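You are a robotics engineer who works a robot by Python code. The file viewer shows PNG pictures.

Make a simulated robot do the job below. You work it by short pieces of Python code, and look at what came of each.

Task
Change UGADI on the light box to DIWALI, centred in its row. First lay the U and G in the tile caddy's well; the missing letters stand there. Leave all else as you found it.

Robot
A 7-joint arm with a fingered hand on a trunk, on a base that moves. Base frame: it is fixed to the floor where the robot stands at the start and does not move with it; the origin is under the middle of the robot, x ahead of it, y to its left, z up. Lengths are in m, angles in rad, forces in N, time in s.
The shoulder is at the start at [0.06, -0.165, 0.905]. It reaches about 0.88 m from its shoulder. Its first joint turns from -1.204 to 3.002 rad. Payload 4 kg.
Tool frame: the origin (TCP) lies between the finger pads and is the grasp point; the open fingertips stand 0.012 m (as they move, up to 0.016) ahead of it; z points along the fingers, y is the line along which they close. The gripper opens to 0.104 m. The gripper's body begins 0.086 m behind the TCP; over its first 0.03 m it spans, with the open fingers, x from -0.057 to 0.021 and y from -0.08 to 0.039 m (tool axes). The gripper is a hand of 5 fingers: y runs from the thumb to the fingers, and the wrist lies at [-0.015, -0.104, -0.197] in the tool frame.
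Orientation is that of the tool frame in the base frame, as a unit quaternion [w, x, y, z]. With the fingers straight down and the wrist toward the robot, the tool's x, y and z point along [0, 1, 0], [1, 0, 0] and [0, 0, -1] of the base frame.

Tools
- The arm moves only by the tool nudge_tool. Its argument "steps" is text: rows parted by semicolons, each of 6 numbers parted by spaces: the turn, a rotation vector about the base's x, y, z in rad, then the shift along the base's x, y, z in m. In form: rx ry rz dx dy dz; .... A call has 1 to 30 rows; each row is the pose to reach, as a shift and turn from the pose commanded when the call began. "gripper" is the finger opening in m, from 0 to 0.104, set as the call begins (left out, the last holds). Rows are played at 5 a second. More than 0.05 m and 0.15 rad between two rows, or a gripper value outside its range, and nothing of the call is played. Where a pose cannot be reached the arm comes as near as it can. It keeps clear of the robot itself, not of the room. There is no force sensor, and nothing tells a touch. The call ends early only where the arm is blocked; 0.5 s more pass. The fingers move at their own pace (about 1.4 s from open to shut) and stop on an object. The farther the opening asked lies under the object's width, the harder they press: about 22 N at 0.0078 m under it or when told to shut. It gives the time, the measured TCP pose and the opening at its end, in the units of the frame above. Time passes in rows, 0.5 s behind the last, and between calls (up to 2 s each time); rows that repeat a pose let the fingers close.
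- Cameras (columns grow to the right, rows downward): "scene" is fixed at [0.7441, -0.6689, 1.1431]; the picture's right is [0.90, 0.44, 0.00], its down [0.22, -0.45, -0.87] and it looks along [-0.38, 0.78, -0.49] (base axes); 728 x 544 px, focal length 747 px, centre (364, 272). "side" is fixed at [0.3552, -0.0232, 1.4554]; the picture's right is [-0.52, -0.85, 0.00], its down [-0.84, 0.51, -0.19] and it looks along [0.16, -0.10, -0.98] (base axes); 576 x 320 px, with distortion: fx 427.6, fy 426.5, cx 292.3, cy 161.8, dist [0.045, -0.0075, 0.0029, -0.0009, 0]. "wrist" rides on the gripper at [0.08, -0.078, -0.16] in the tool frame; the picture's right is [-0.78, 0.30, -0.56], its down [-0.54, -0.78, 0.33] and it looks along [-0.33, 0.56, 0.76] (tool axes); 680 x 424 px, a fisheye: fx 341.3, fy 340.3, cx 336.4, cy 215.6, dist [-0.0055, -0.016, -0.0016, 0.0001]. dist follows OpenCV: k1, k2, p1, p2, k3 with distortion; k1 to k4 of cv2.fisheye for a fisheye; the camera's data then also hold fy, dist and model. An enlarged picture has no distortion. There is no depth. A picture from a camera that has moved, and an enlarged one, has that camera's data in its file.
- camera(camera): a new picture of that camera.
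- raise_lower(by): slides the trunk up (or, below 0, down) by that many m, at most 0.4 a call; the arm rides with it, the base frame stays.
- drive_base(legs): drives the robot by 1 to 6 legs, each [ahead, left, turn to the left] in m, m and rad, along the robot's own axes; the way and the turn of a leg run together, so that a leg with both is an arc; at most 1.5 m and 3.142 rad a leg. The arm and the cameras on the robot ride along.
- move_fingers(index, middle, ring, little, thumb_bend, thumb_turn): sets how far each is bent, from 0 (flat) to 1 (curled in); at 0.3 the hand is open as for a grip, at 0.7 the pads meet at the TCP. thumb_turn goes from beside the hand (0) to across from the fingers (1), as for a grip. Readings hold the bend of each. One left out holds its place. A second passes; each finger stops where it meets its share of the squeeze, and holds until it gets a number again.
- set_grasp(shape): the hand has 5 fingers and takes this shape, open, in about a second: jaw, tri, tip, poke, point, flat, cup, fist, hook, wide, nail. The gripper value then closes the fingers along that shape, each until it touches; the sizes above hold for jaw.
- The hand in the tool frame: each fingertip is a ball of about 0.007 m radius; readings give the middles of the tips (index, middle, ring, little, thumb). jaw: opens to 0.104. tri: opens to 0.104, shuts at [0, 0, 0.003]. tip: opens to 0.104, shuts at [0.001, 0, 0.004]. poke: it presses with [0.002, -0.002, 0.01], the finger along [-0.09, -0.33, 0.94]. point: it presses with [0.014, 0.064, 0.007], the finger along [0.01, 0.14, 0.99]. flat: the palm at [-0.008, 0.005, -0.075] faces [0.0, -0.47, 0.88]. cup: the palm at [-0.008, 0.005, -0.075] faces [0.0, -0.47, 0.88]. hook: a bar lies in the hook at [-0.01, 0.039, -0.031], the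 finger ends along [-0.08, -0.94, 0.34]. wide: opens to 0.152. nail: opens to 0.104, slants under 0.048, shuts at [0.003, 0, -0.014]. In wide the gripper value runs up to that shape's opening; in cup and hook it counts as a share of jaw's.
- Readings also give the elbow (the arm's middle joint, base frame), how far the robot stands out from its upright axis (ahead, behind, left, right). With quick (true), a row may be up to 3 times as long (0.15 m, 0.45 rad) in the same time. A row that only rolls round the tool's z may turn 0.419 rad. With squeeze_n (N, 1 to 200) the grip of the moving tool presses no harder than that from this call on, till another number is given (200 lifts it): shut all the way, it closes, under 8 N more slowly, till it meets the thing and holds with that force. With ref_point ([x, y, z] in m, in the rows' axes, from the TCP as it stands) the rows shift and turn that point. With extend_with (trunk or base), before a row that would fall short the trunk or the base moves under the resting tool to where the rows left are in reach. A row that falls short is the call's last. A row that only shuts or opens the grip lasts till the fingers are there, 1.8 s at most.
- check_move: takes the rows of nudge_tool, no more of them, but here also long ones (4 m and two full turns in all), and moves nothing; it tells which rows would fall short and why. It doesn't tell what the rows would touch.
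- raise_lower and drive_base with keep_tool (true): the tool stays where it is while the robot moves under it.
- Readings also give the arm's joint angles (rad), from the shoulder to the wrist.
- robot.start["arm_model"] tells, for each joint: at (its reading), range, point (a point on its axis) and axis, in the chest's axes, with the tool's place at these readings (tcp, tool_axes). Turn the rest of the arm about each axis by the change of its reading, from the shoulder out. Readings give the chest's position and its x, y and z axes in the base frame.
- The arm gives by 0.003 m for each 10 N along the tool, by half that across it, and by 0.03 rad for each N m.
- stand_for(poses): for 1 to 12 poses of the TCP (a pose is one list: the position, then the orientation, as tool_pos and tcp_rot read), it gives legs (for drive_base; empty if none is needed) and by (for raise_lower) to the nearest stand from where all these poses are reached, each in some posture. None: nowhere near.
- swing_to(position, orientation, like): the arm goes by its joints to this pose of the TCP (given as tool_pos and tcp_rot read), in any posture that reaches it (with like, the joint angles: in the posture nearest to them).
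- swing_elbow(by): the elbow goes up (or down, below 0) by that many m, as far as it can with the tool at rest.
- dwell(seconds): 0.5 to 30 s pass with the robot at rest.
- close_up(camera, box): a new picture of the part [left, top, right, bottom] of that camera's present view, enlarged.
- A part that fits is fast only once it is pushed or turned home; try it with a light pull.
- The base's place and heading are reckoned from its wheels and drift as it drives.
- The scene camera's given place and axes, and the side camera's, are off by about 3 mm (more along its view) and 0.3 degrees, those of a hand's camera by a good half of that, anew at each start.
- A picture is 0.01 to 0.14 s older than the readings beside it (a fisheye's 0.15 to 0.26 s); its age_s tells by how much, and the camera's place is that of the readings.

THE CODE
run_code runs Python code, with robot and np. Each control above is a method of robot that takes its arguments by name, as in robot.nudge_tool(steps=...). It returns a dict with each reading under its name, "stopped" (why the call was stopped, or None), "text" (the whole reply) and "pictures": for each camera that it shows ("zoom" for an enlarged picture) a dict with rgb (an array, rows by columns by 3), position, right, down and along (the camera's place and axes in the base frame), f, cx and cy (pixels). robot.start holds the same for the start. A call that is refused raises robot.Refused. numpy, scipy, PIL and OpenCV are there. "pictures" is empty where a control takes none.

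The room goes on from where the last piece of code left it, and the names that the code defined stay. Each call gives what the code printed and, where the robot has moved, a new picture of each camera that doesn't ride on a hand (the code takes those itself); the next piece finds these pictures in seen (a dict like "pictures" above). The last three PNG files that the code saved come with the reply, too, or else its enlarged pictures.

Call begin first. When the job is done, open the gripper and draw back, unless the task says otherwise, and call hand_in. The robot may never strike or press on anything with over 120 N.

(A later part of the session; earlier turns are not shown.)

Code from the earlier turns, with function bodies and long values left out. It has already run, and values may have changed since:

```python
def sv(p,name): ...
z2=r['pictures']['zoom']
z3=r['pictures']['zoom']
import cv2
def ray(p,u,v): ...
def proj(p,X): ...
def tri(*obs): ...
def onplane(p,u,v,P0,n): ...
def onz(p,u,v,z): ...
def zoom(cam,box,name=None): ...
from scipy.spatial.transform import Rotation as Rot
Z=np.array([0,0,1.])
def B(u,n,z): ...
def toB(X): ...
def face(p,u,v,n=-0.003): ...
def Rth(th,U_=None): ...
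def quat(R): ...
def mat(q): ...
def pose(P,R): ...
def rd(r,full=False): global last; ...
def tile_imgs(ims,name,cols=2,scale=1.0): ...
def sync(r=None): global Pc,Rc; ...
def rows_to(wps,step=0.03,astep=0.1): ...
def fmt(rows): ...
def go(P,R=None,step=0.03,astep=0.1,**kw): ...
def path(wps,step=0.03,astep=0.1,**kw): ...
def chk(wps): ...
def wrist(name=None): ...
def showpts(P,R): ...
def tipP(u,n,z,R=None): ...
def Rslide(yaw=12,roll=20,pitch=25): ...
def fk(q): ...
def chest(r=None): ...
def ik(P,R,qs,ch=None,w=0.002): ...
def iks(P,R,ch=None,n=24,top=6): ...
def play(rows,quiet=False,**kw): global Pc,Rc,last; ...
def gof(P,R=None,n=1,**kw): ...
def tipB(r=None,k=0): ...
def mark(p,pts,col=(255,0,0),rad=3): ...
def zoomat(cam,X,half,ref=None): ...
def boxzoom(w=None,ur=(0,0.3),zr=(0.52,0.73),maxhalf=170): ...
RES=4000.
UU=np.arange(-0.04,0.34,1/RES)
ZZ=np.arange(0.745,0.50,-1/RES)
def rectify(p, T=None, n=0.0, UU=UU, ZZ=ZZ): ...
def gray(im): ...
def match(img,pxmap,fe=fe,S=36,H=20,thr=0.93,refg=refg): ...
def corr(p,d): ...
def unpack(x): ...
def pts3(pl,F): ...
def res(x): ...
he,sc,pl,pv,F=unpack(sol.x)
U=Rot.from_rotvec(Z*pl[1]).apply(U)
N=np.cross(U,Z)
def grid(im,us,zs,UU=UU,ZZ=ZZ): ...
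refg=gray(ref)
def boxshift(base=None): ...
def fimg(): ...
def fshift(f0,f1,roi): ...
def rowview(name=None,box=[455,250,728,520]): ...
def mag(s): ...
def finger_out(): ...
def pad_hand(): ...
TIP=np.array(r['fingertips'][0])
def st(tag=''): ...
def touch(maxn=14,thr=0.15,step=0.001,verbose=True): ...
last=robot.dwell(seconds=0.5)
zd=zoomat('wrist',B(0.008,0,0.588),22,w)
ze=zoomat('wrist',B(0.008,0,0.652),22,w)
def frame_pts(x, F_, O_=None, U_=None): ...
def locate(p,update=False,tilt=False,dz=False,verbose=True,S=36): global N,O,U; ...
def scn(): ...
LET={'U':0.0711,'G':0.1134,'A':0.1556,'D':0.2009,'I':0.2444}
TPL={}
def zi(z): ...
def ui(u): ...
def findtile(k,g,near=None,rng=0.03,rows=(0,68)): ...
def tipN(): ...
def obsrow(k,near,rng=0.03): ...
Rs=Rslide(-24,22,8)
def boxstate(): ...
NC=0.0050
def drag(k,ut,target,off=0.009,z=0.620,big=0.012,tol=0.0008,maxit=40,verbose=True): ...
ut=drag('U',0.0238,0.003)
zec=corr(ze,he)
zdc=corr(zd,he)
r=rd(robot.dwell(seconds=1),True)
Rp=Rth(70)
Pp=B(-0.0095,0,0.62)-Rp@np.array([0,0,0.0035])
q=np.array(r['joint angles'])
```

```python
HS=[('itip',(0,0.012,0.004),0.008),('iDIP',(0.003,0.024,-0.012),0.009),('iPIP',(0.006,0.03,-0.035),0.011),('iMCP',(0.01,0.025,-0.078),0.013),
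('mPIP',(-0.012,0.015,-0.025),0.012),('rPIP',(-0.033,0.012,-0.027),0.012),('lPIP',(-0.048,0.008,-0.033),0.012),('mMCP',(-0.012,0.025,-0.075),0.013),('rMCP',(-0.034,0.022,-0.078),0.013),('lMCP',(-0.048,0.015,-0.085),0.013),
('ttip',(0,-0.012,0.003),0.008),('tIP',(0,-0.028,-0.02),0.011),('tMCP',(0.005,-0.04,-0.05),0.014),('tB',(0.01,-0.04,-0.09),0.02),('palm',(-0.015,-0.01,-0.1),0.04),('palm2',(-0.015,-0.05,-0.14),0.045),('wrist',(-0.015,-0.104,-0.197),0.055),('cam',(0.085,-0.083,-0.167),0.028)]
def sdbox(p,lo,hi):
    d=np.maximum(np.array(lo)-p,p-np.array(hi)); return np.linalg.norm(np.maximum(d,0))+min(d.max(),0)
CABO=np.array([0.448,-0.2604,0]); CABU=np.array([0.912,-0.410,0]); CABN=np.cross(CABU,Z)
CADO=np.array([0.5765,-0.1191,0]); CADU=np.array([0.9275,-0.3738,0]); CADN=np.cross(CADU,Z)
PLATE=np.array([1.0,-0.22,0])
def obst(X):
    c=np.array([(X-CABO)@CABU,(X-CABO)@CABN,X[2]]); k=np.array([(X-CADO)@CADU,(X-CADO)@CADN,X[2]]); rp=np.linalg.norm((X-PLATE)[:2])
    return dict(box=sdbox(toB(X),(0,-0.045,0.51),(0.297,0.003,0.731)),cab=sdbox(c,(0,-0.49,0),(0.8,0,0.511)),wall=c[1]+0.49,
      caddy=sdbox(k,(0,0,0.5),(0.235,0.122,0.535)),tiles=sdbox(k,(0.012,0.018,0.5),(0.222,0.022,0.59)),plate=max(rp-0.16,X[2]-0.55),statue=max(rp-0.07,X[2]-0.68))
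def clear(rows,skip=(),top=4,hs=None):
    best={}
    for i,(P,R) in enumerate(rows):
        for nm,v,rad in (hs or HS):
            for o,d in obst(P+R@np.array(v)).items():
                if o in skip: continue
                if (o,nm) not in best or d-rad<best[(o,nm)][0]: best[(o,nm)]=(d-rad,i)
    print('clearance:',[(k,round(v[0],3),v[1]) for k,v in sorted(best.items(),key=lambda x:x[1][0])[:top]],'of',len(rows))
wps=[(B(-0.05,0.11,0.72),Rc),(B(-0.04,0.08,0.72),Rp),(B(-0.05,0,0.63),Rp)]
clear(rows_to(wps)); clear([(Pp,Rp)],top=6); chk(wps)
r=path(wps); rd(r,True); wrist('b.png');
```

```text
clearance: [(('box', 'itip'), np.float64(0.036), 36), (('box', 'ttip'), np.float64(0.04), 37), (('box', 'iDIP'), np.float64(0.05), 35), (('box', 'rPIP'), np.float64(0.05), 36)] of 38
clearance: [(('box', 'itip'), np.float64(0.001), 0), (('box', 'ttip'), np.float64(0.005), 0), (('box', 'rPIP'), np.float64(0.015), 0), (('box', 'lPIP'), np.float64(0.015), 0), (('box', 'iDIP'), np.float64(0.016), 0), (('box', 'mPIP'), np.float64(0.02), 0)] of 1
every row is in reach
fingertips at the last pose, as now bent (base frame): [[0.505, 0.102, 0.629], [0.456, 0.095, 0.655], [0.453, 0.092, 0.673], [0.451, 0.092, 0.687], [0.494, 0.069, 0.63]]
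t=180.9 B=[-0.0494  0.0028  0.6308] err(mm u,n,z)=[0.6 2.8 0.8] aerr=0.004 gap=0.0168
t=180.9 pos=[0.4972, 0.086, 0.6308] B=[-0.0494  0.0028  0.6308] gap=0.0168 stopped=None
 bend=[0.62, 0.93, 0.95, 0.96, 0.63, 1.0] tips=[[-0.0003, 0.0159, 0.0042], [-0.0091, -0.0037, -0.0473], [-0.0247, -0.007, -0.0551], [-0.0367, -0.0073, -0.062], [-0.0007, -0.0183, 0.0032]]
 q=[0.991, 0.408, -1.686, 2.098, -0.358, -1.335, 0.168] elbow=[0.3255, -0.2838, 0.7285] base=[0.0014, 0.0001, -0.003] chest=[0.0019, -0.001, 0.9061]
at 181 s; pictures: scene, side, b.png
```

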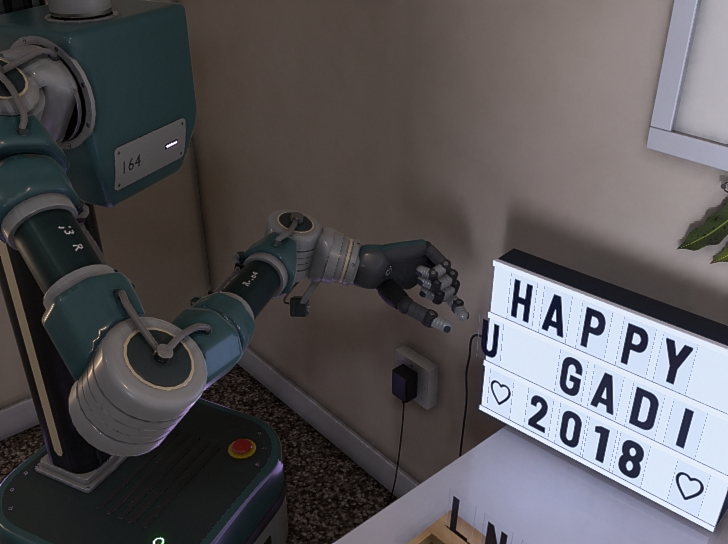

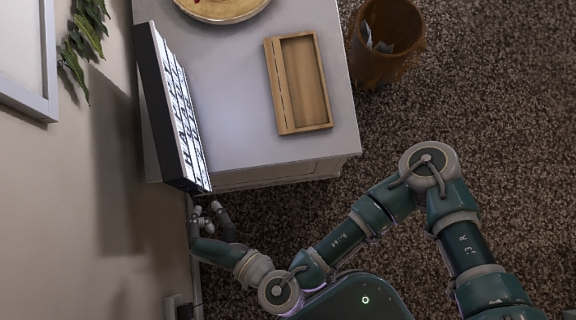

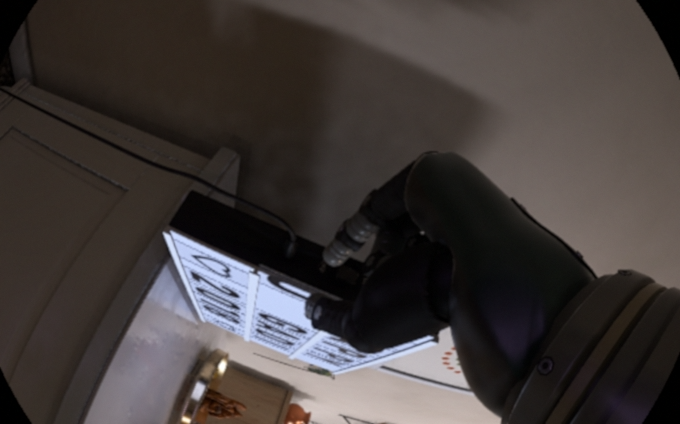

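```python
PIN=np.array([0,0,0.0035])
def pinP(X,R=None): return np.array(X)-(Rp if R is None else R)@PIN
def pinB(): return toB(np.array(last['tool_pos'])+mat(last['tcp_rot'])@PIN)
sync(); r=go(pinP(B(-0.028,0,0.622)),Rp,gripper=0.012,quiet=True); sync(); r=go(pinP(B(-0.028,0,0.622)),Rp); last=robot.dwell(seconds=0.5)
print(pinB(),tipB(),tipB(k=4),last['finger_gap'])
def look3(X,name='a.png',hs=30,hd=24,hw=50):
    global Lz
    Lz=[zoomat('scene',X,hs),zoomat('side',X,hd),zoomat('wrist',X,hw)]
    tile_imgs([z['rgb'] for z in Lz],name,3,0.85)
look3(B(-0.015,0,0.622))
```

```text
t=182.3 B=[-0.0325  0.0004  0.623 ] err(mm u,n,z)=[-1.2  0.4 -0.2] aerr=0.007 gap=0.0087
[-0.0294  0.0004  0.6218] [-0.0294 -0.0118  0.6203] [-0.0295  0.013   0.6235] 0.0099
at 183 s; pictures: scene, side, a.png
```

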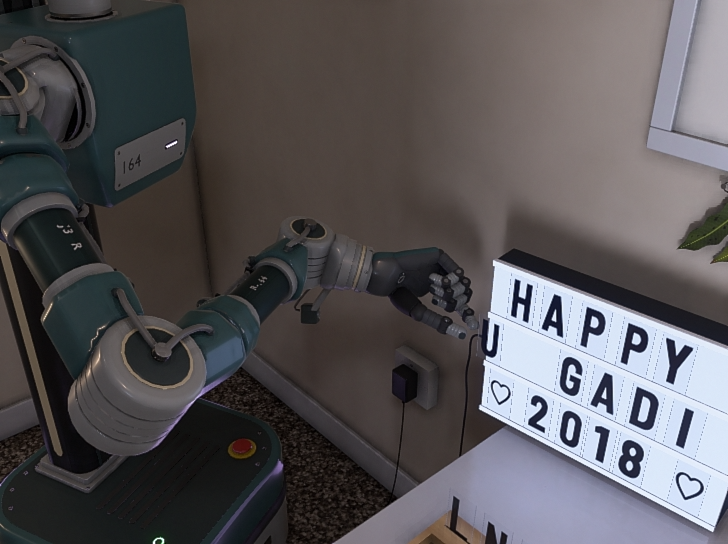

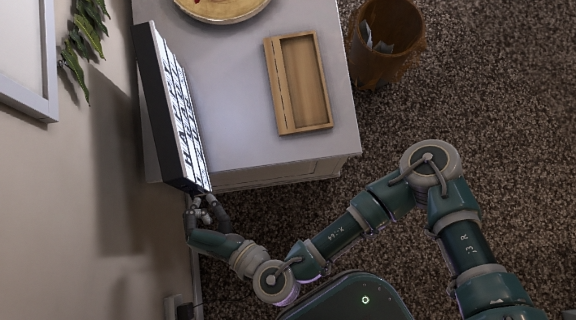

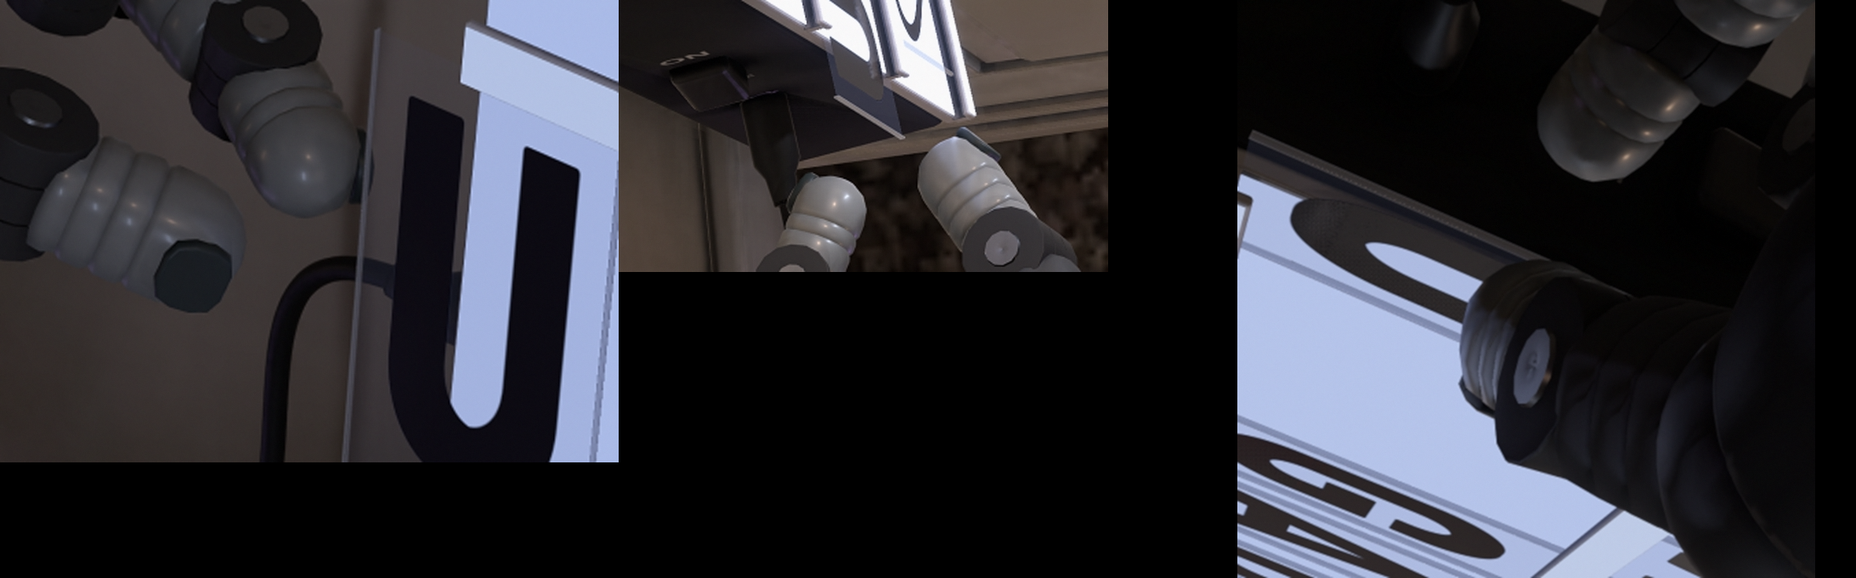

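```python
sync(); base=boxshift(); go(pinP(B(-0.0095,0,0.622)),Rp,step=0.005); last=robot.dwell(seconds=0.5)
print(pinB(),tipB(),tipB(k=4),last['finger_gap'],boxshift(base))
look3(B(-0.008,0,0.622),hs=24,hd=18,hw=40)
```

```text
t=183.8 B=[-0.0149 -0.0019  0.6237] err(mm u,n,z)=[-2.1 -1.9  0.5] aerr=0.004 gap=0.0099
[-0.0117 -0.002   0.6227] [-0.0117 -0.0142  0.6213] [-0.0117  0.0106  0.6243] 0.0099 [array([0., 0.], dtype=float32), array([0., 0.], dtype=float32)]
at 184 s; pictures: scene, side, a.png
```

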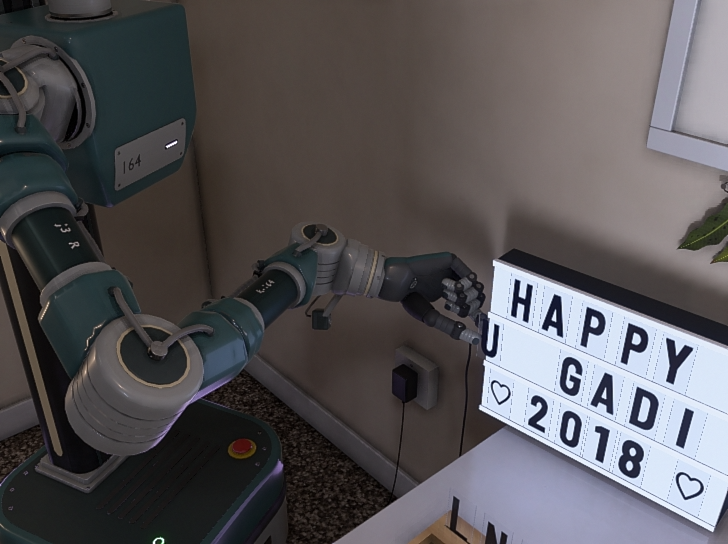

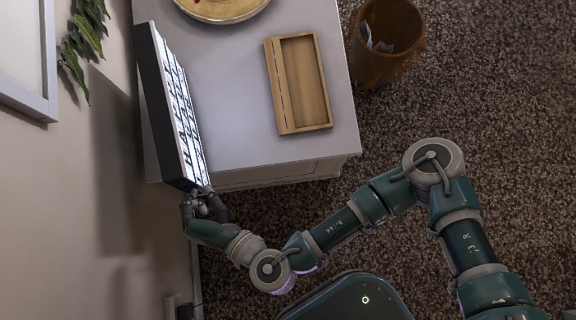

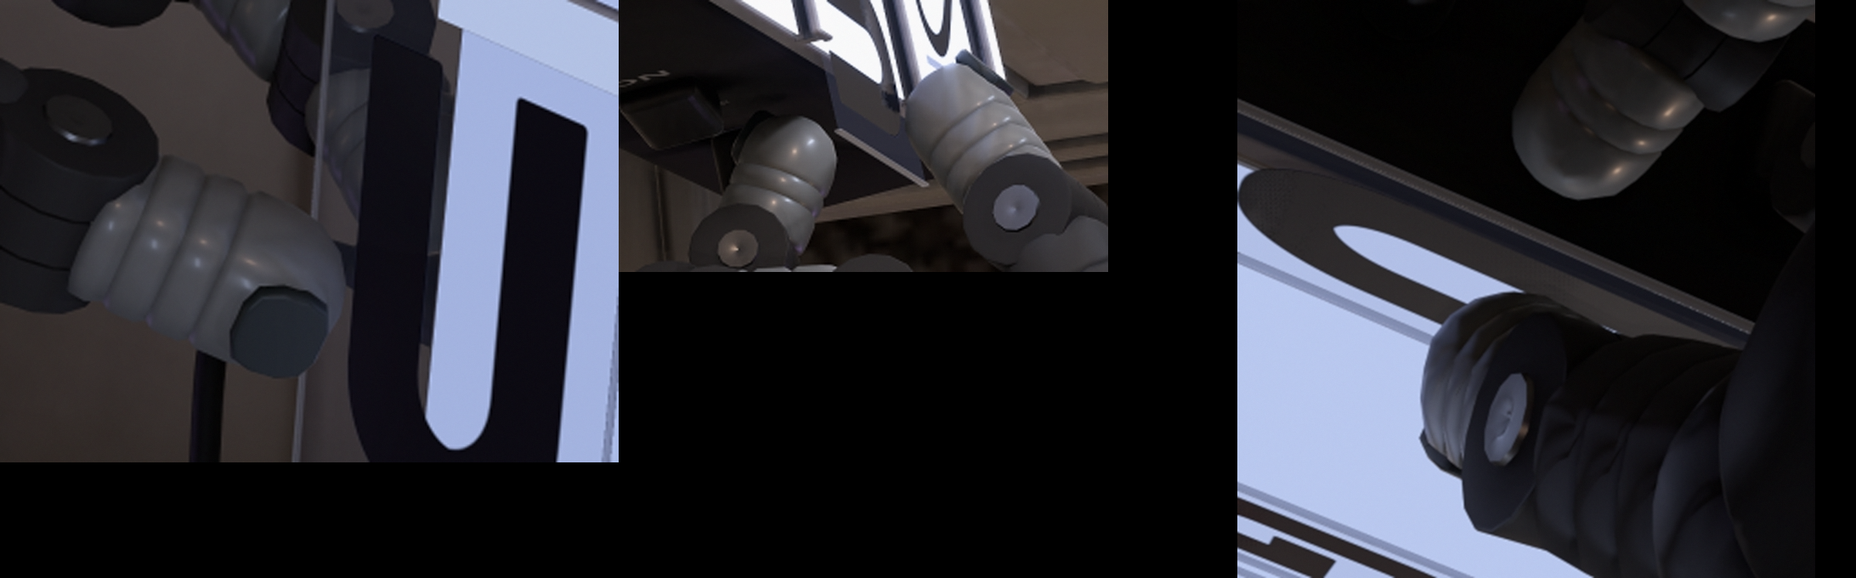

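```python
def settle(P,R=None,tol=0.0008,n=6,gain=0.7,w=(1,1,1),verbose=False):
    global Pc,Rc
    for i in range(n):
        e=P-np.array(last['tool_pos']); eb=np.array([e@U,e@N,e[2]])
        er=np.zeros(3) if R is None else Rot.from_matrix(R@mat(last['tcp_rot']).T).as_rotvec()
        if verbose: print('  settle',np.round(eb*1e3,1),np.round(er,4))
        if np.abs(eb*np.array(w)).max()<tol and np.linalg.norm(er)<0.01: break
        sync(); go(Pc+gain*e,Rot.from_rotvec(gain*er).as_matrix()@Rc,quiet=True)
    sync(); e=P-np.array(last['tool_pos']); return np.round(1e3*np.array([e@U,e@N,e[2]]),1)
print(settle(pinP(B(-0.009,-0.0003,0.622)),Rp,w=(1,1,0.5),verbose=True)); print(pinB(),boxshift(base))
look3(B(-0.008,0,0.622),'b.png',hs=24,hd=18,hw=40)
if pinB()[0]>-0.0103 and abs(pinB()[1])<0.0015:
    r=rd(robot.nudge_tool(steps='0 0 0 0 0 0;0 0 0 0 0 0',gripper=0.0,squeeze_n=6),True); r=rd(robot.dwell(seconds=1),True); print(boxshift(base))
    look3(B(-0.008,0,0.622),hs=24,hd=18,hw=40)
```

```text
settle [ 2.7  1.7 -0.7] [-0.0002  0.0047 -0.0015]
  settle [0.1 0.7 0.2] [0.0003 0.0013 0.0043]
[0.1 0.7 0.2]
[-0.0091 -0.001   0.6218] [array([-0.01,  0.  ], dtype=float32), array([-0.01,  0.  ], dtype=float32)]
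t=186.1 pos=[0.533, 0.0804, 0.6238] B=[-0.0135 -0.0018  0.6238] gap=0.0 stopped=None
 bend=[0.69, 0.96, 0.98, 0.99, 0.7, 1.0] tips=[[0.0009, 0.0063, 0.0043], [-0.0086, -0.0045, -0.0526], [-0.0253, -0.0076, -0.0582], [-0.0357, -0.0081, -0.0645], [0.0002, -0.006, 0.0026]]
 q=[1.021, 0.424, -1.667, 2.002, -0.328, -1.232, 0.19] elbow=[0.3315, -0.2901, 0.7386] base=[0.0014, 0.0001, -0.003] chest=[0.0021, -0.0025, 0.9079]
t=187.1 pos=[0.533, 0.0805, 0.6236] B=[-0.0135 -0.0019  0.6236] gap=0.0 stopped=None
 bend=[0.69, 0.96, 0.98, 0.99, 0.7, 1.0] tips=[[0.0009, 0.0063, 0.0043], [-0.0074, -0.0044, -0.0524], [-0.0248, -0.0064, -0.0599], [-0.0356, -0.0075, -0.066], [0.0002, -0.006, 0.0026]]
 q=[1.021, 0.424, -1.669, 2.002, -0.328, -1.232, 0.19] elbow=[0.3315, -0.2901, 0.7386] base=[0.0014, 0.0001, -0.003] chest=[0.0021, -0.0025, 0.9079]
[array([0.05, 0.08], dtype=float32), array([0.1 , 0.06], dtype=float32)]
at 187 s; pictures: scene, side, b.png, a.png
```

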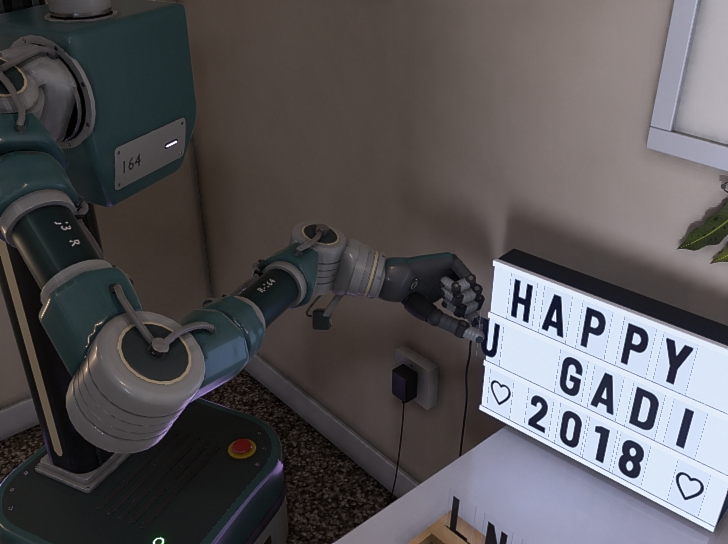

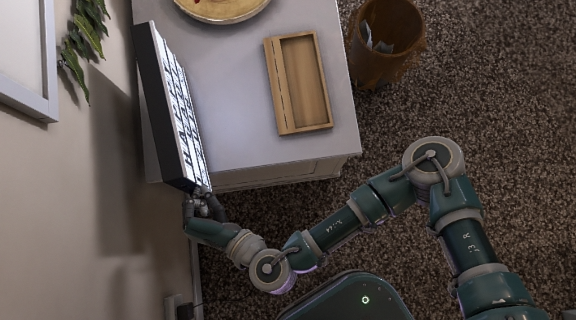

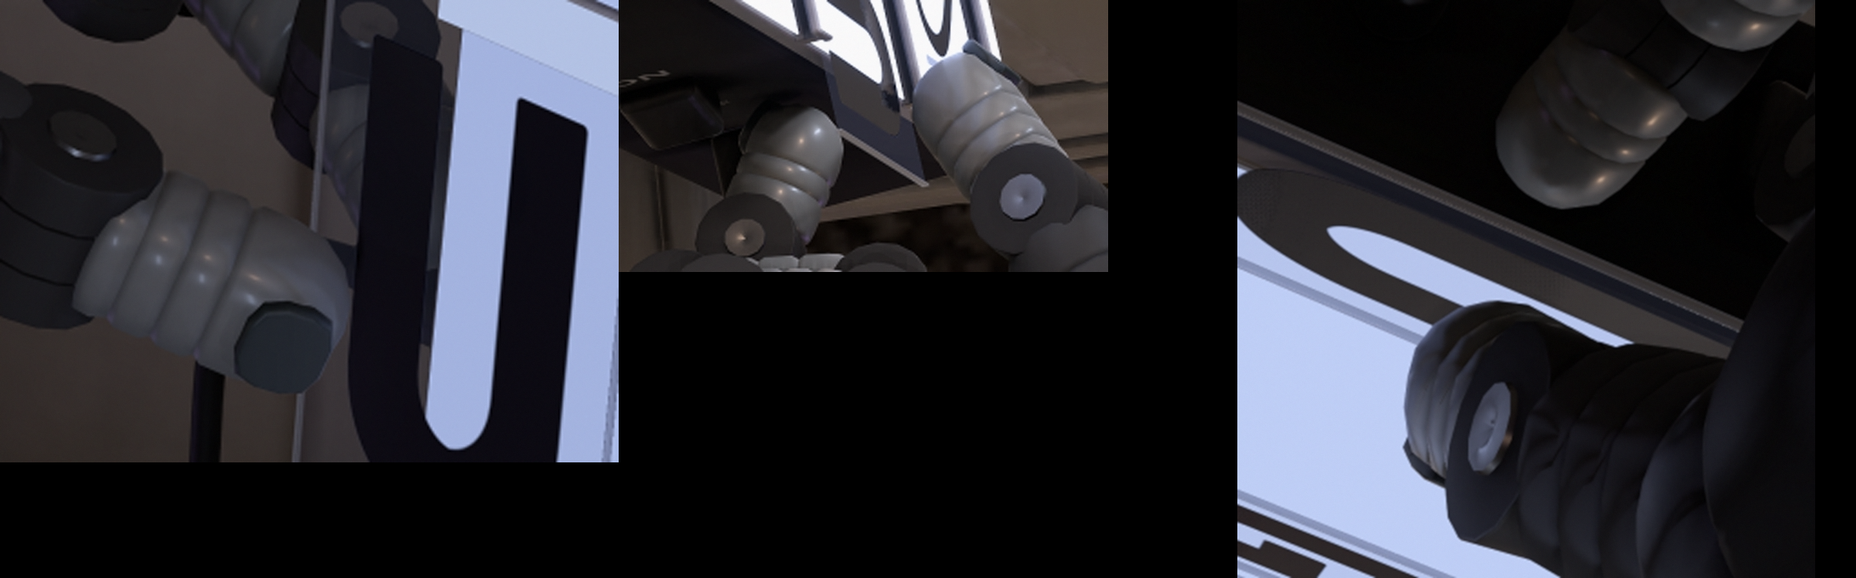

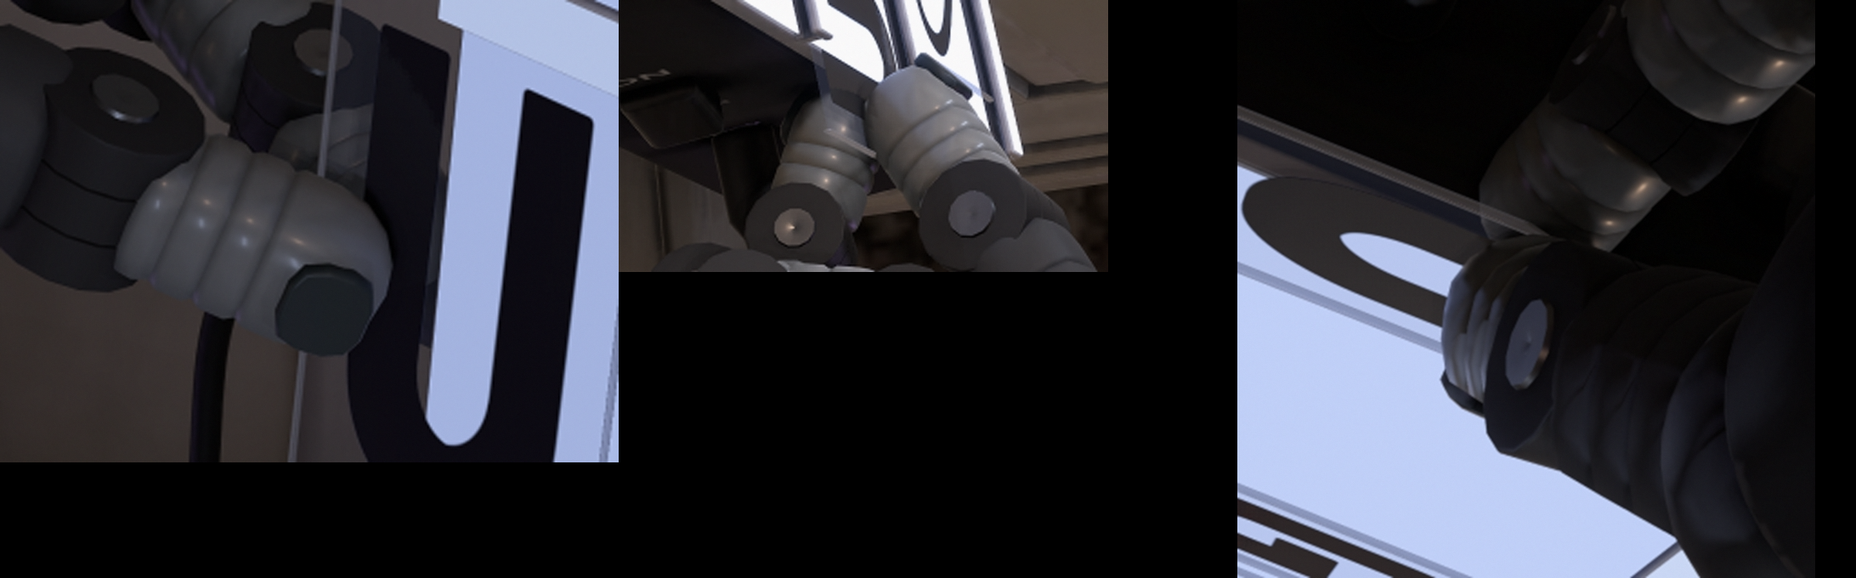

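```python
go(Pc-0.010*U+0.0005*N,step=0.003); print(boxshift(base)); look3(B(-0.012,0,0.622),'b.png',hs=36,hd=24,hw=60)
go(Pc-0.03*U,step=0.004); print(boxshift(base),last['fingertips']); look3(B(-0.04,0,0.622),hs=36,hd=24,hw=70)
```

```text
t=188.2 B=[-0.0214 -0.0005  0.623 ] err(mm u,n,z)=[1. 0. 0.] aerr=0.003 gap=0.0
[array([0.04, 0.08], dtype=float32), array([0.1 , 0.07], dtype=float32)]
t=190.2 B=[-0.0525 -0.0002  0.6214] err(mm u,n,z)=[-0.1  0.3 -1.6] aerr=0.000 gap=0.0
[array([0.05, 0.08], dtype=float32), array([0.1 , 0.06], dtype=float32)] [[0.0009, 0.0063, 0.0043], [-0.0074, -0.0044, -0.0524], [-0.0248, -0.0064, -0.0599], [-0.0356, -0.0075, -0.066], [0.0002, -0.006, 0.0026]]
at 190 s; pictures: scene, side, b.png, a.png
```

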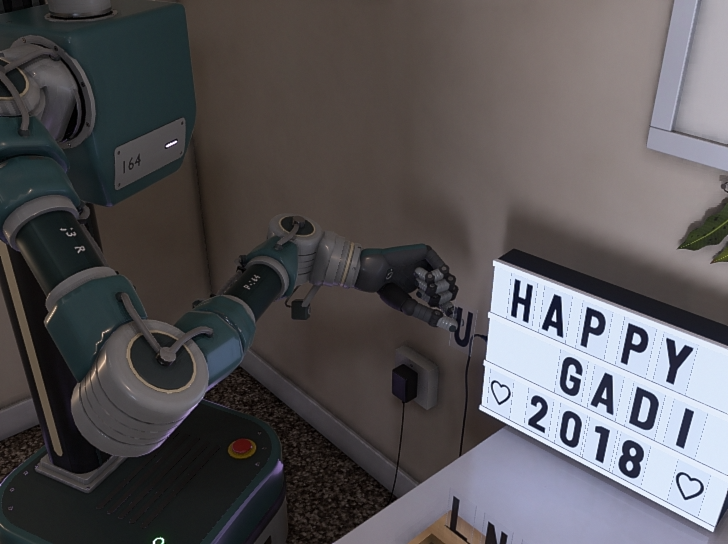

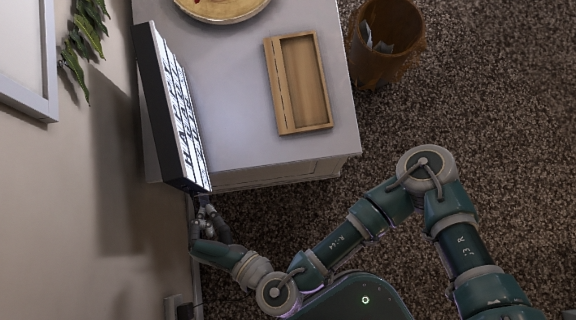

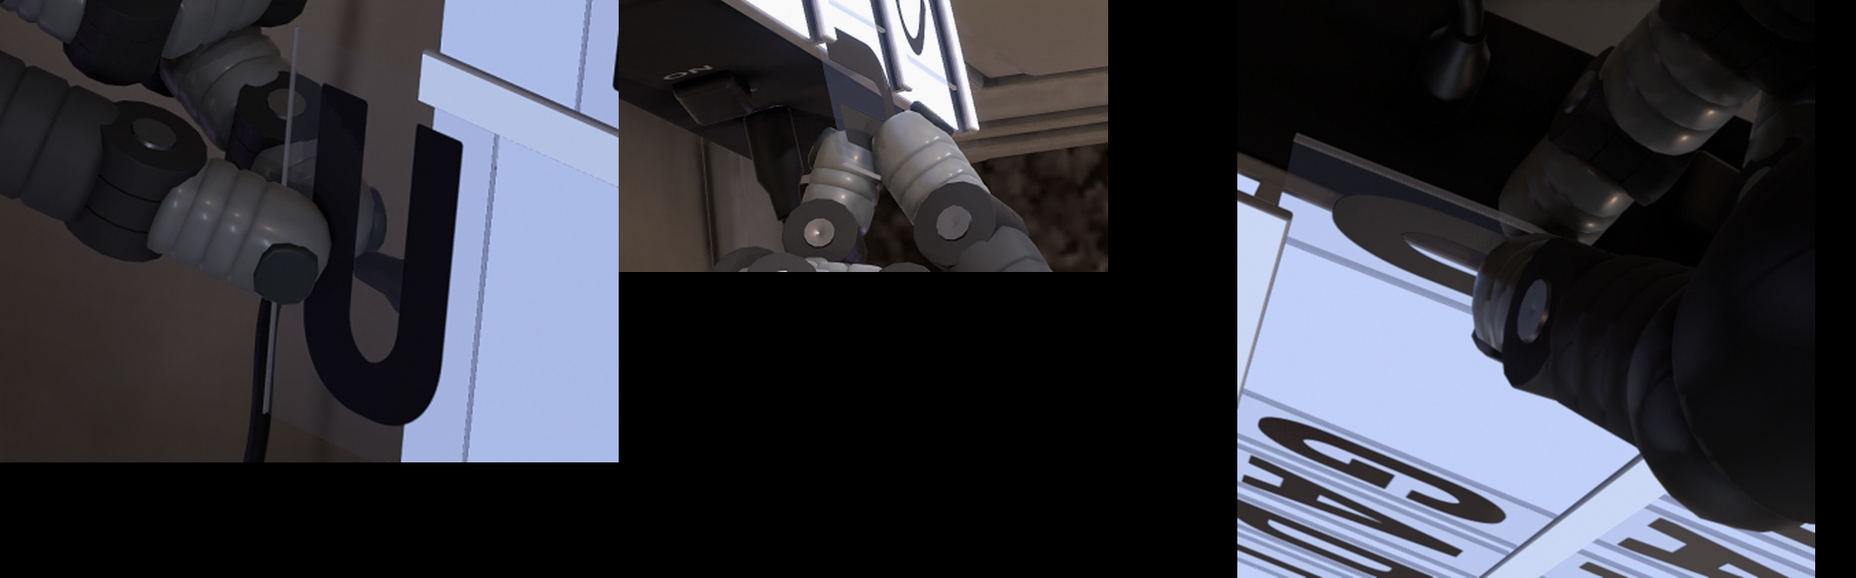

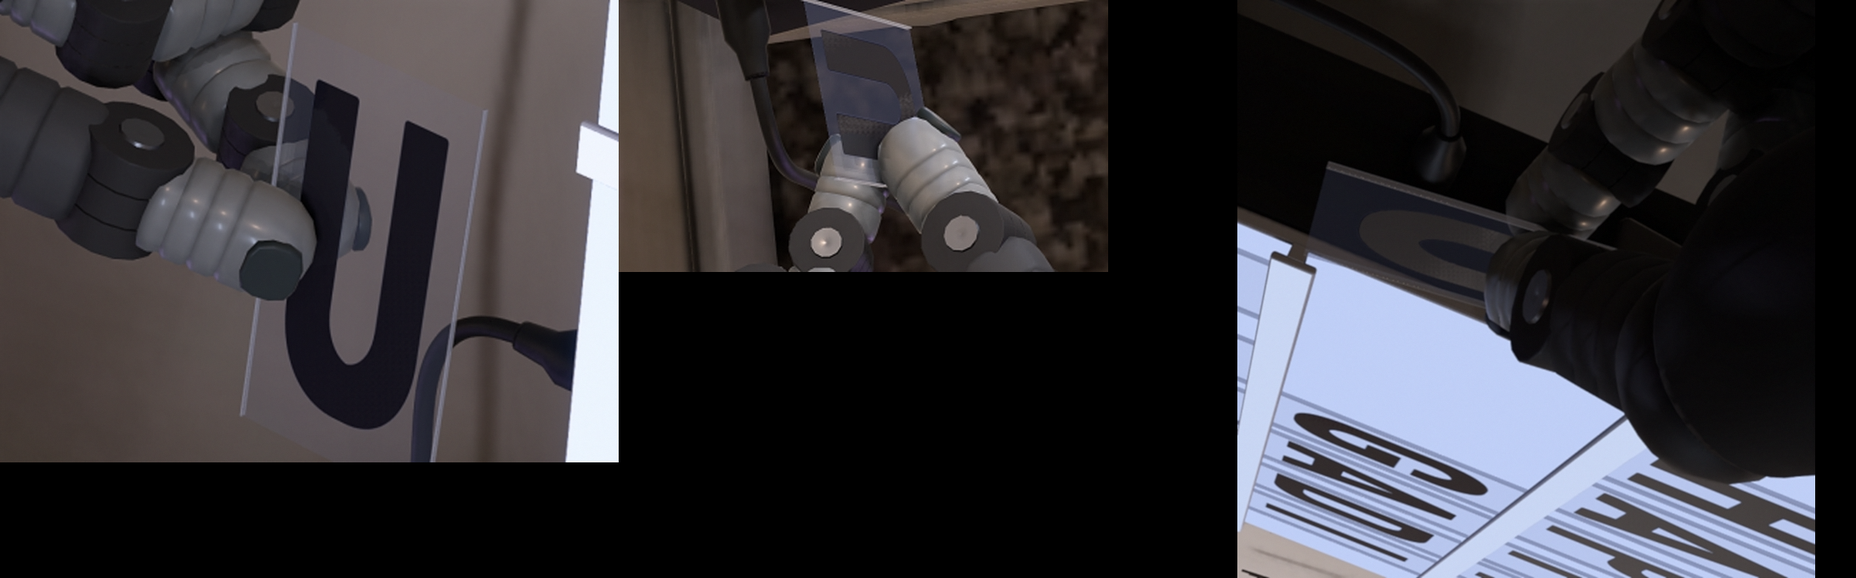

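```python
def Rlay(lean=30,th=-20): return Rot.from_rotvec(CADU*np.radians(lean)).as_matrix()@Rth(th,CADU)
def K(a,b,z): return CADO+a*CADU+b*CADN+z*Z
def toK(X): X=np.array(X)-CADO; return np.array([X@CADU,X@CADN,X[2]])
Rl=Rlay()
ut_=Rp.T@U; zt_=Rp.T@Z
TS=[('tile',PIN+a*ut_+b*zt_,0.001) for a in (-0.004,0.031) for b in (-0.034,0.032)]
wps=[(B(-0.06,0.06,0.66),Rp),(B(-0.02,0.15,0.72),Rth(35)),(K(0.06,0.075,0.68),Rl)]
clear(rows_to(wps),hs=HS+TS); chk(wps)
cv=[]
path(wps[:2],step=0.02,astep=0.08); last=robot.dwell(seconds=0.5); w=wrist(); cv.append(w)
r=path(wps[2:],step=0.02,astep=0.08); last=robot.dwell(seconds=0.5); rd(last,True); w=wrist(); cv.append(w)
tile_imgs([c['rgb'] for c in cv],'a.png')
```

```text
clearance: [(('box', 'tile'), np.float64(0.026), 0), (('box', 'itip'), np.float64(0.043), 0), (('box', 'ttip'), np.float64(0.052), 0), (('box', 'rPIP'), np.float64(0.057), 0)] of 21
every row is in reach
fingertips at the last pose, as now bent (base frame): [[0.605, -0.204, 0.68], [0.618, -0.246, 0.719], [0.634, -0.256, 0.718], [0.645, -0.261, 0.72], [0.602, -0.214, 0.675]]
t=193.0 B=[-0.0203  0.1486  0.7202] err(mm u,n,z)=[-0.3 -1.4  0.2] aerr=0.005 gap=0.0
t=196.8 B=[0.1386 0.2599 0.6809] err(mm u,n,z)=[2.5 1.6 0.9] aerr=0.005 gap=0.0
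t=197.3 pos=[0.6061, -0.2133, 0.6806] B=[0.1386 0.2599 0.6806] gap=0.0 stopped=None
 bend=[0.69, 0.97, 0.99, 0.99, 0.7, 1.0] tips=[[0.0007, 0.0073, 0.0038], [-0.0074, -0.0044, -0.0524], [-0.0252, -0.0055, -0.0607], [-0.0356, -0.0075, -0.066], [0.0002, -0.006, 0.0026]]
 q=[1.173, 0.813, -1.145, 0.897, 2.498, -1.428, -1.271] elbow=[0.2909, -0.4033, 0.8152] base=[0.0014, 0.0001, -0.003] chest=[0.0027, -0.0029, 0.9036]
at 197 s; pictures: scene, side, a.png
```

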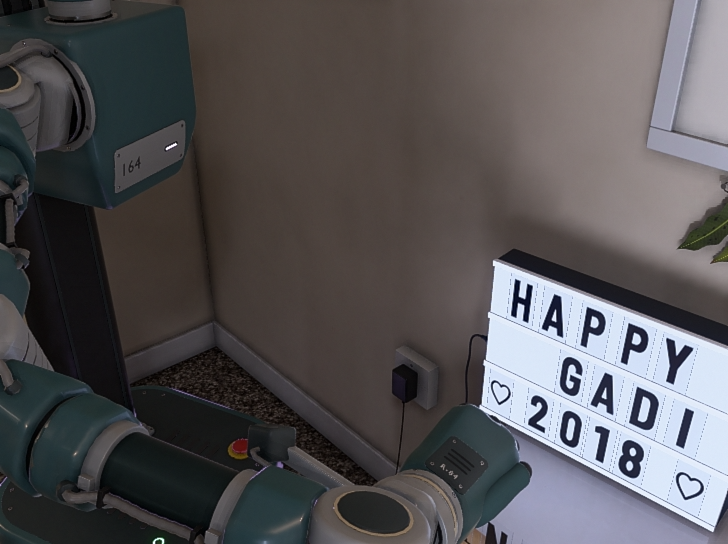

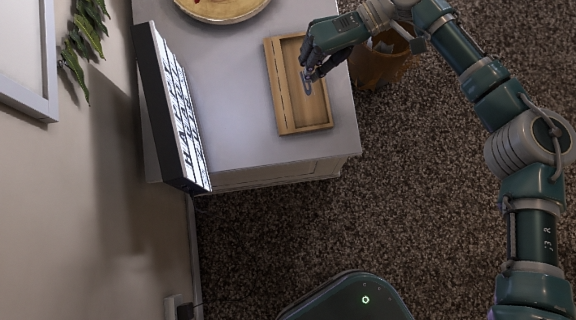

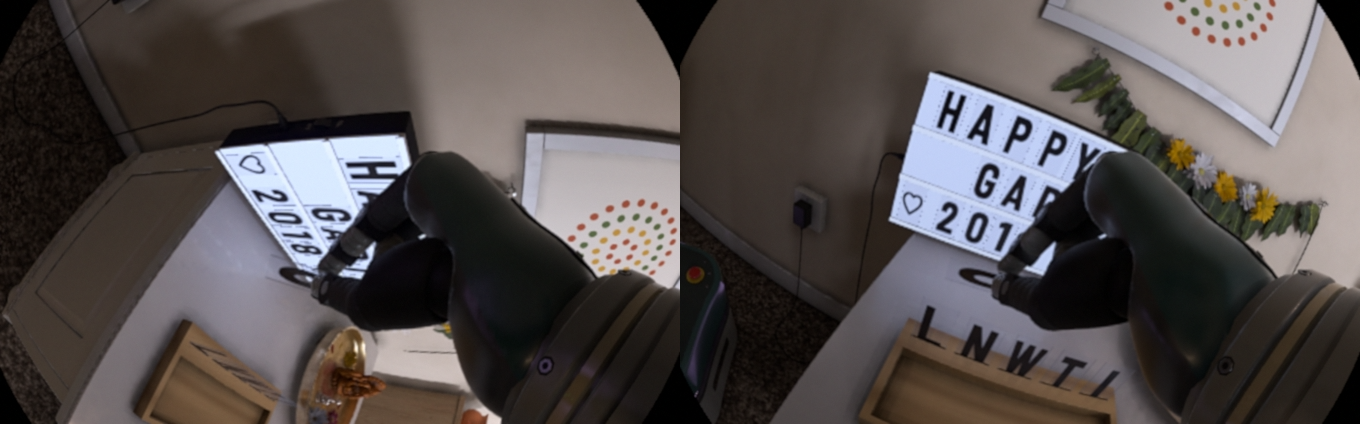

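```python
ca=zoom('wrist',[170,295,310,424],'a.png'); cb=zoom('wrist',[320,320,460,424],'b.png'); cs=zoom('side',[240,80,360,145],'c.png')
```

```text
at 197 s; pictures: a.png, b.png, c.png
```

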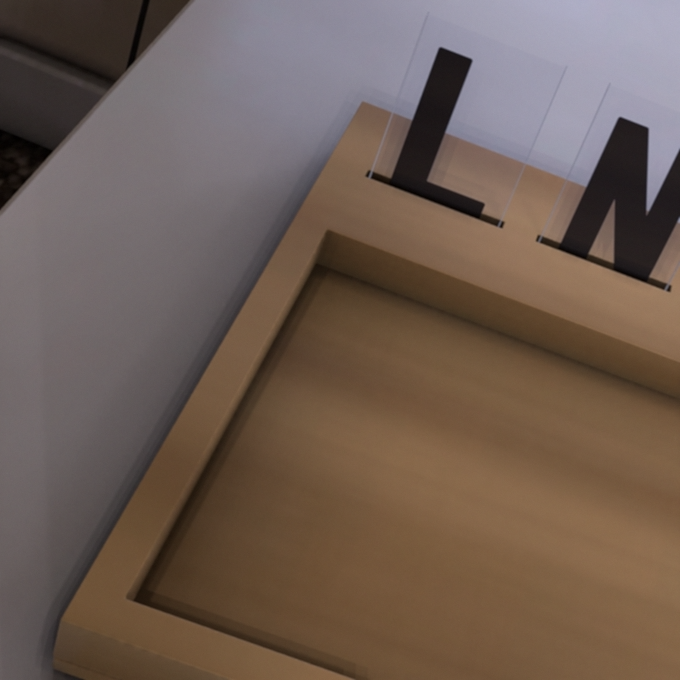

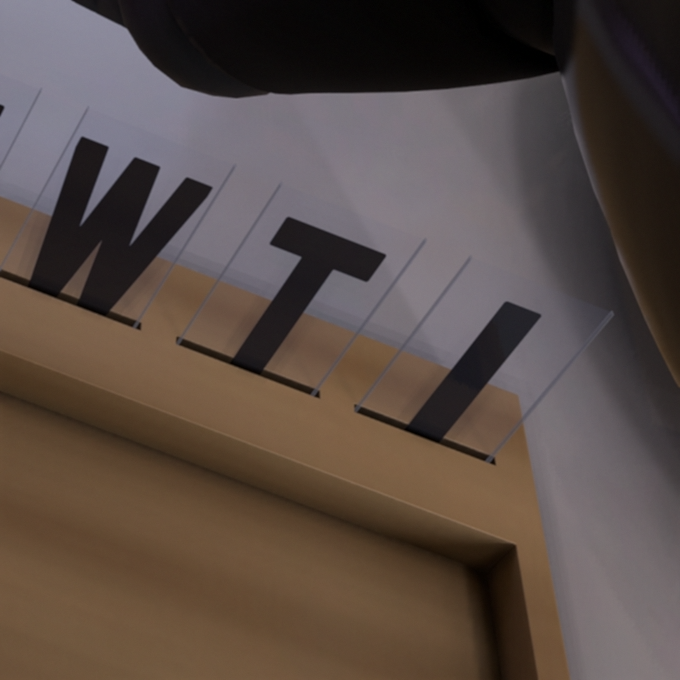

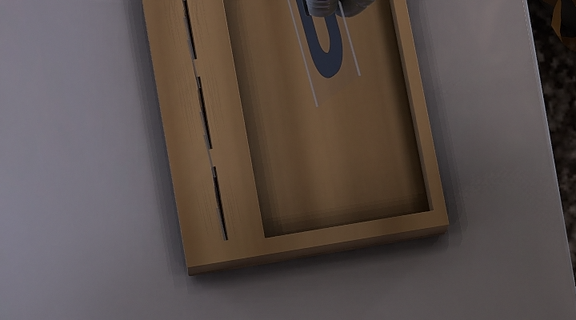

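```python
cac,cbc,z3c,z2c=corr(ca,he),corr(cb,he),corr(z3,he),corr(z2,sc)
T={}
T['BL']=tri((cac,363,102),(z3c,113,347),(z2c,229,389))
T['wBL']=tri((cac,327,230),(z3c,187,409),(z2c,146,496))
T['wFL']=tri((cac,128,599),(z3c,303,547))
T['wBR']=tri((cbc,517,544),(z3c,532,267))
T['slotL_l']=tri((cac,367,175),(z3c,165,374),(z2c,203,459))
T['slotI_r']=tri((cbc,495,462),(z3c,509,244))
T['L_tl']=tri((cac,428,13),(z3c,174,299),(z2c,228,284))
T['L_tr']=tri((cac,565,66),(z3c,247,276),(z2c,347,370))
T['I_tr']=tri((cbc,612,312),(z3c,540,178))
T['floorBR']=tri((cbc,484,573),(z3c,517,284))
for k,(X,e) in T.items(): print(k,X,toK(X),e)
wb=T['wBL'][0]; print('floor BL',onplane(cac,315,265,wb,CADN))
print('cab',onplane(cac,55,668,T['wFL'][0]+0.008*CADN,CADN))
```

```text
BL [ 0.5741 -0.1195  0.5287] [-0.0021  0.0013  0.5287] [0.0004, 0.0003, 0.0001]
wBL [ 0.5677 -0.1573  0.5284] [0.0061 0.0387 0.5284] [0.0002, 0.0003, 0.0001]
wFL [ 0.5389 -0.2311  0.528 ] [0.0071 0.118  0.528 ] [0.0002, 0.0002]
wBR [ 0.7708 -0.2386  0.5308] [0.2249 0.0382 0.5308] [0.0002, 0.0002]
slotL_l [ 0.5761 -0.1418  0.5291] [0.0081 0.0213 0.5291] [0.0001, 0.0003, 0.0003]
slotI_r [ 0.7764 -0.2208  0.529 ] [0.2234 0.0196 0.529 ] [0.0001, 0.0001]
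L_tl [ 0.5779 -0.1388  0.5822] [0.0087 0.0178 0.5822] [0.0004, 0.0002, 0.0002]
L_tr [ 0.6094 -0.151   0.5818] [0.0425 0.0173 0.5818] [0.0006, 0.0006, 0.0001]
I_tr [ 0.7763 -0.2175  0.5828] [0.2221 0.0165 0.5828] [0.0001, 0.0001]
floorBR [ 0.7746 -0.2361  0.5102] [0.2274 0.0345 0.5102] [0.0014, 0.0014]
floor BL [ 0.5676 -0.1572  0.5155]
cab [ 0.5296 -0.236   0.5159]
at 197 s; pictures: none, as the robot has not moved
```

```python
CADU=Rot.from_rotvec(Z*np.radians(0.3)).apply(CADU); CADN=np.cross(CADU,Z); CADO=np.array([0.5741,-0.1195,0])
for k,(X,e) in T.items(): print(k,toK(X))
Rl=Rlay(32)
far=PIN+0.0305*ut_
def layP(a,b,h): return K(a,b,0.5155+h)-Rl@far
wps=[(layP(0.052,0.052,0.05),Rl),(layP(0.052,0.052,0.006),Rl)]
clear(rows_to(wps),skip=('caddy',),hs=HS+TS); chk(wps)
for nm,v,rad in HS+TS: print(nm,np.round(toK(layP(0.052,0.052,0.0)+Rl@np.array(v))-[0,0,rad],3),end='; ')
path(wps[:1],step=0.02); sync(); path(wps[1:],step=0.008); last=robot.dwell(seconds=0.5)
print(toK(np.array(last['tool_pos'])+mat(last['tcp_rot'])@far))
X=K(0.05,0.06,0.52); tile_imgs([zoomat('wrist',X,70)['rgb'],zoomat('side',X,40)['rgb']],'a.png')
```

```text
BL [-0.      0.      0.5287]
wBL [0.008  0.0375 0.5284]
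wFL [0.0085 0.1167 0.528 ]
wBR [0.2267 0.0381 0.5308]
slotL_l [0.0101 0.02   0.5291]
slotI_r [0.2254 0.0195 0.529 ]
L_tl [0.0107 0.0165 0.5822]
L_tr [0.0444 0.0163 0.5818]
I_tr [0.2241 0.0165 0.5828]
floorBR [0.2293 0.0344 0.5102]
clearance: [(('cab', 'tile'), np.float64(0.009), 4), (('cab', 'ttip'), np.float64(0.022), 4), (('tiles', 'iDIP'), np.float64(0.025), 4), (('tiles', 'itip'), np.float64(0.028), 3)] of 5
every row is in reach
fingertips at the last pose, as now bent (base frame): [[0.599, -0.196, 0.551], [0.611, -0.24, 0.588], [0.628, -0.249, 0.588], [0.639, -0.255, 0.589], [0.596, -0.207, 0.545]]
itip [0.052 0.058 0.539]; iDIP [0.054 0.056 0.558]; iPIP [0.06  0.063 0.579]; iMCP [0.07  0.089 0.609]; mPIP [0.073 0.067 0.557]; rPIP [0.093 0.067 0.55 ]; lPIP [0.11  0.071 0.549]; mMCP [0.09  0.084 0.601]; rMCP [0.112 0.084 0.595]; lMCP [0.127 0.091 0.593]; ttip [0.052 0.079 0.527]; tIP [0.06  0.104 0.534]; tMCP [0.066 0.13  0.55 ]; tB [0.075 0.15  0.578]; palm [0.101 0.125 0.574]; palm2 [0.115 0.179 0.58 ]; wrist [0.135 0.253 0.587]; cam [0.03  0.239 0.63 ]; tile [0.018 0.07  0.544]; tile [0.084 0.07  0.544]; tile [0.018 0.052 0.514]; tile [0.084 0.052 0.514]; t=199.1 B=[0.1273 0.253  0.5949] err(mm u,n,z)=[-0.7 -0.4  0.7] aerr=0.002 gap=0.0
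t=200.7 B=[0.1282 0.2532 0.5491] err(mm u,n,z)=[ 0.1 -0.1 -1.1] aerr=0.002 gap=0.0
[0.0521 0.0521 0.5206]
at 201 s; pictures: scene, side, a.png
```

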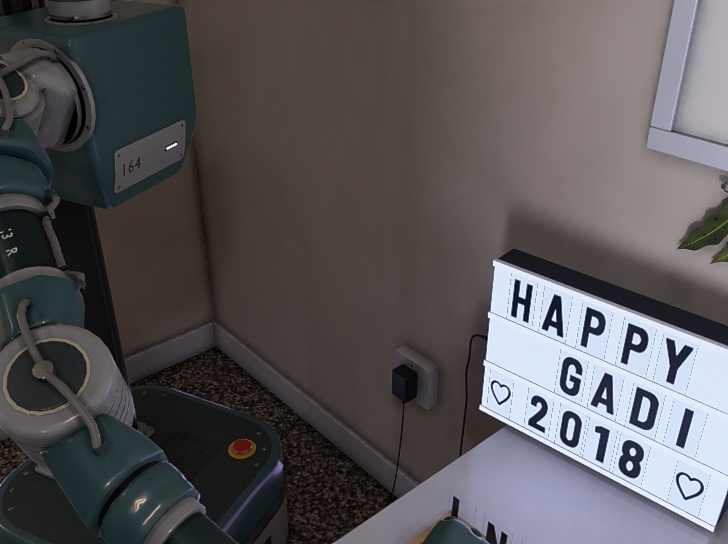

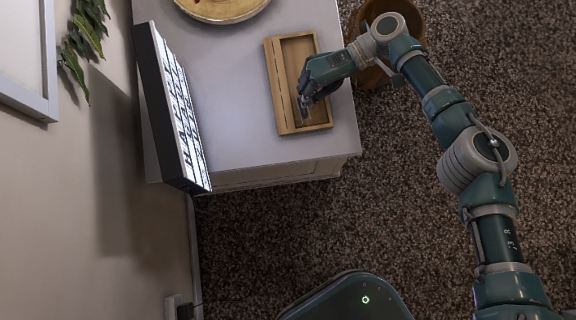

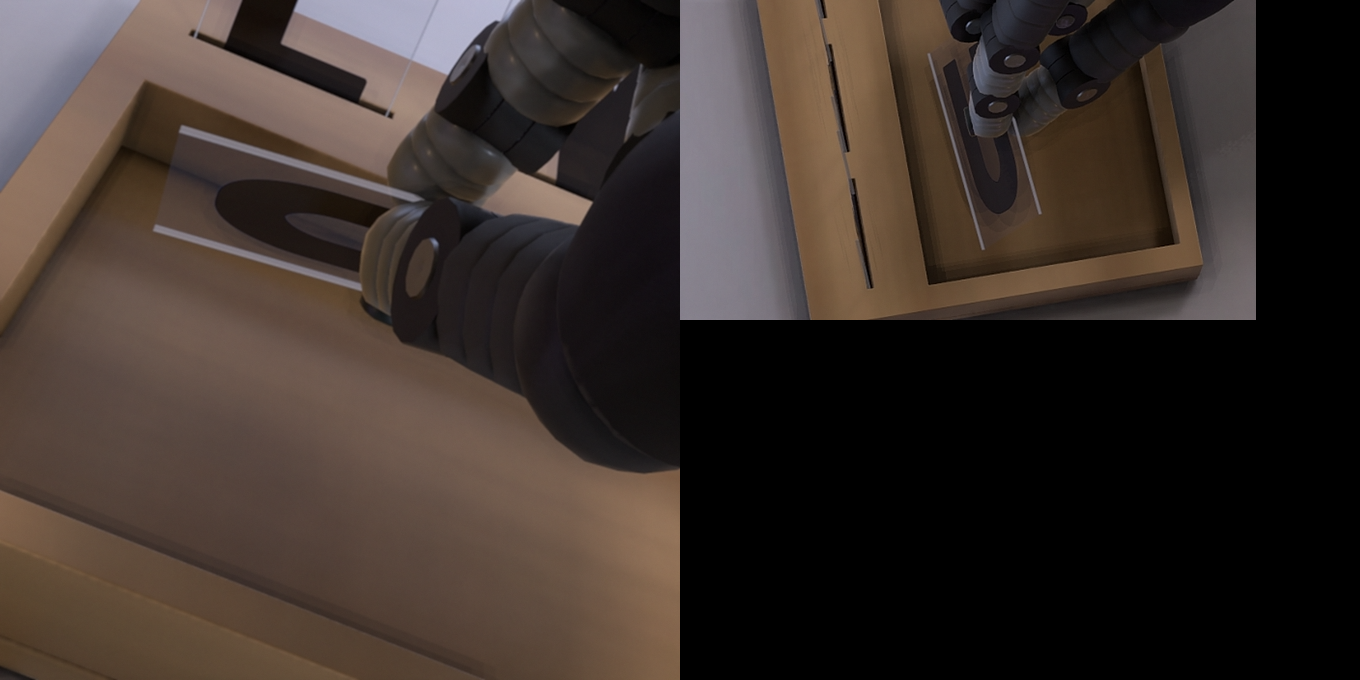

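```python
go(Pc-0.0045*Z,step=0.002,quiet=True)
go(Pc,gripper=0.010,quiet=True); last=robot.dwell(seconds=0.7); X=K(0.05,0.065,0.52); i1=zoomat('wrist',X,70)['rgb']
go(Pc+0.010*CADN+0.001*Z,step=0.002,quiet=True); last=robot.dwell(seconds=0.5); i2=zoomat('wrist',X,70)['rgb']
go(Pc+0.05*Z+0.005*CADN,step=0.01); last=robot.dwell(seconds=0.5)
tile_imgs([i1,i2,zoomat('wrist',X,70)['rgb'],zoomat('side',X,40)['rgb']],'a.png')
```

```text
t=208.9 B=[0.1281 0.2696 0.5949] err(mm u,n,z)=[ 1.5  1.3 -1.8] aerr=0.007 gap=0.0081
at 209 s; pictures: scene, side, a.png
```

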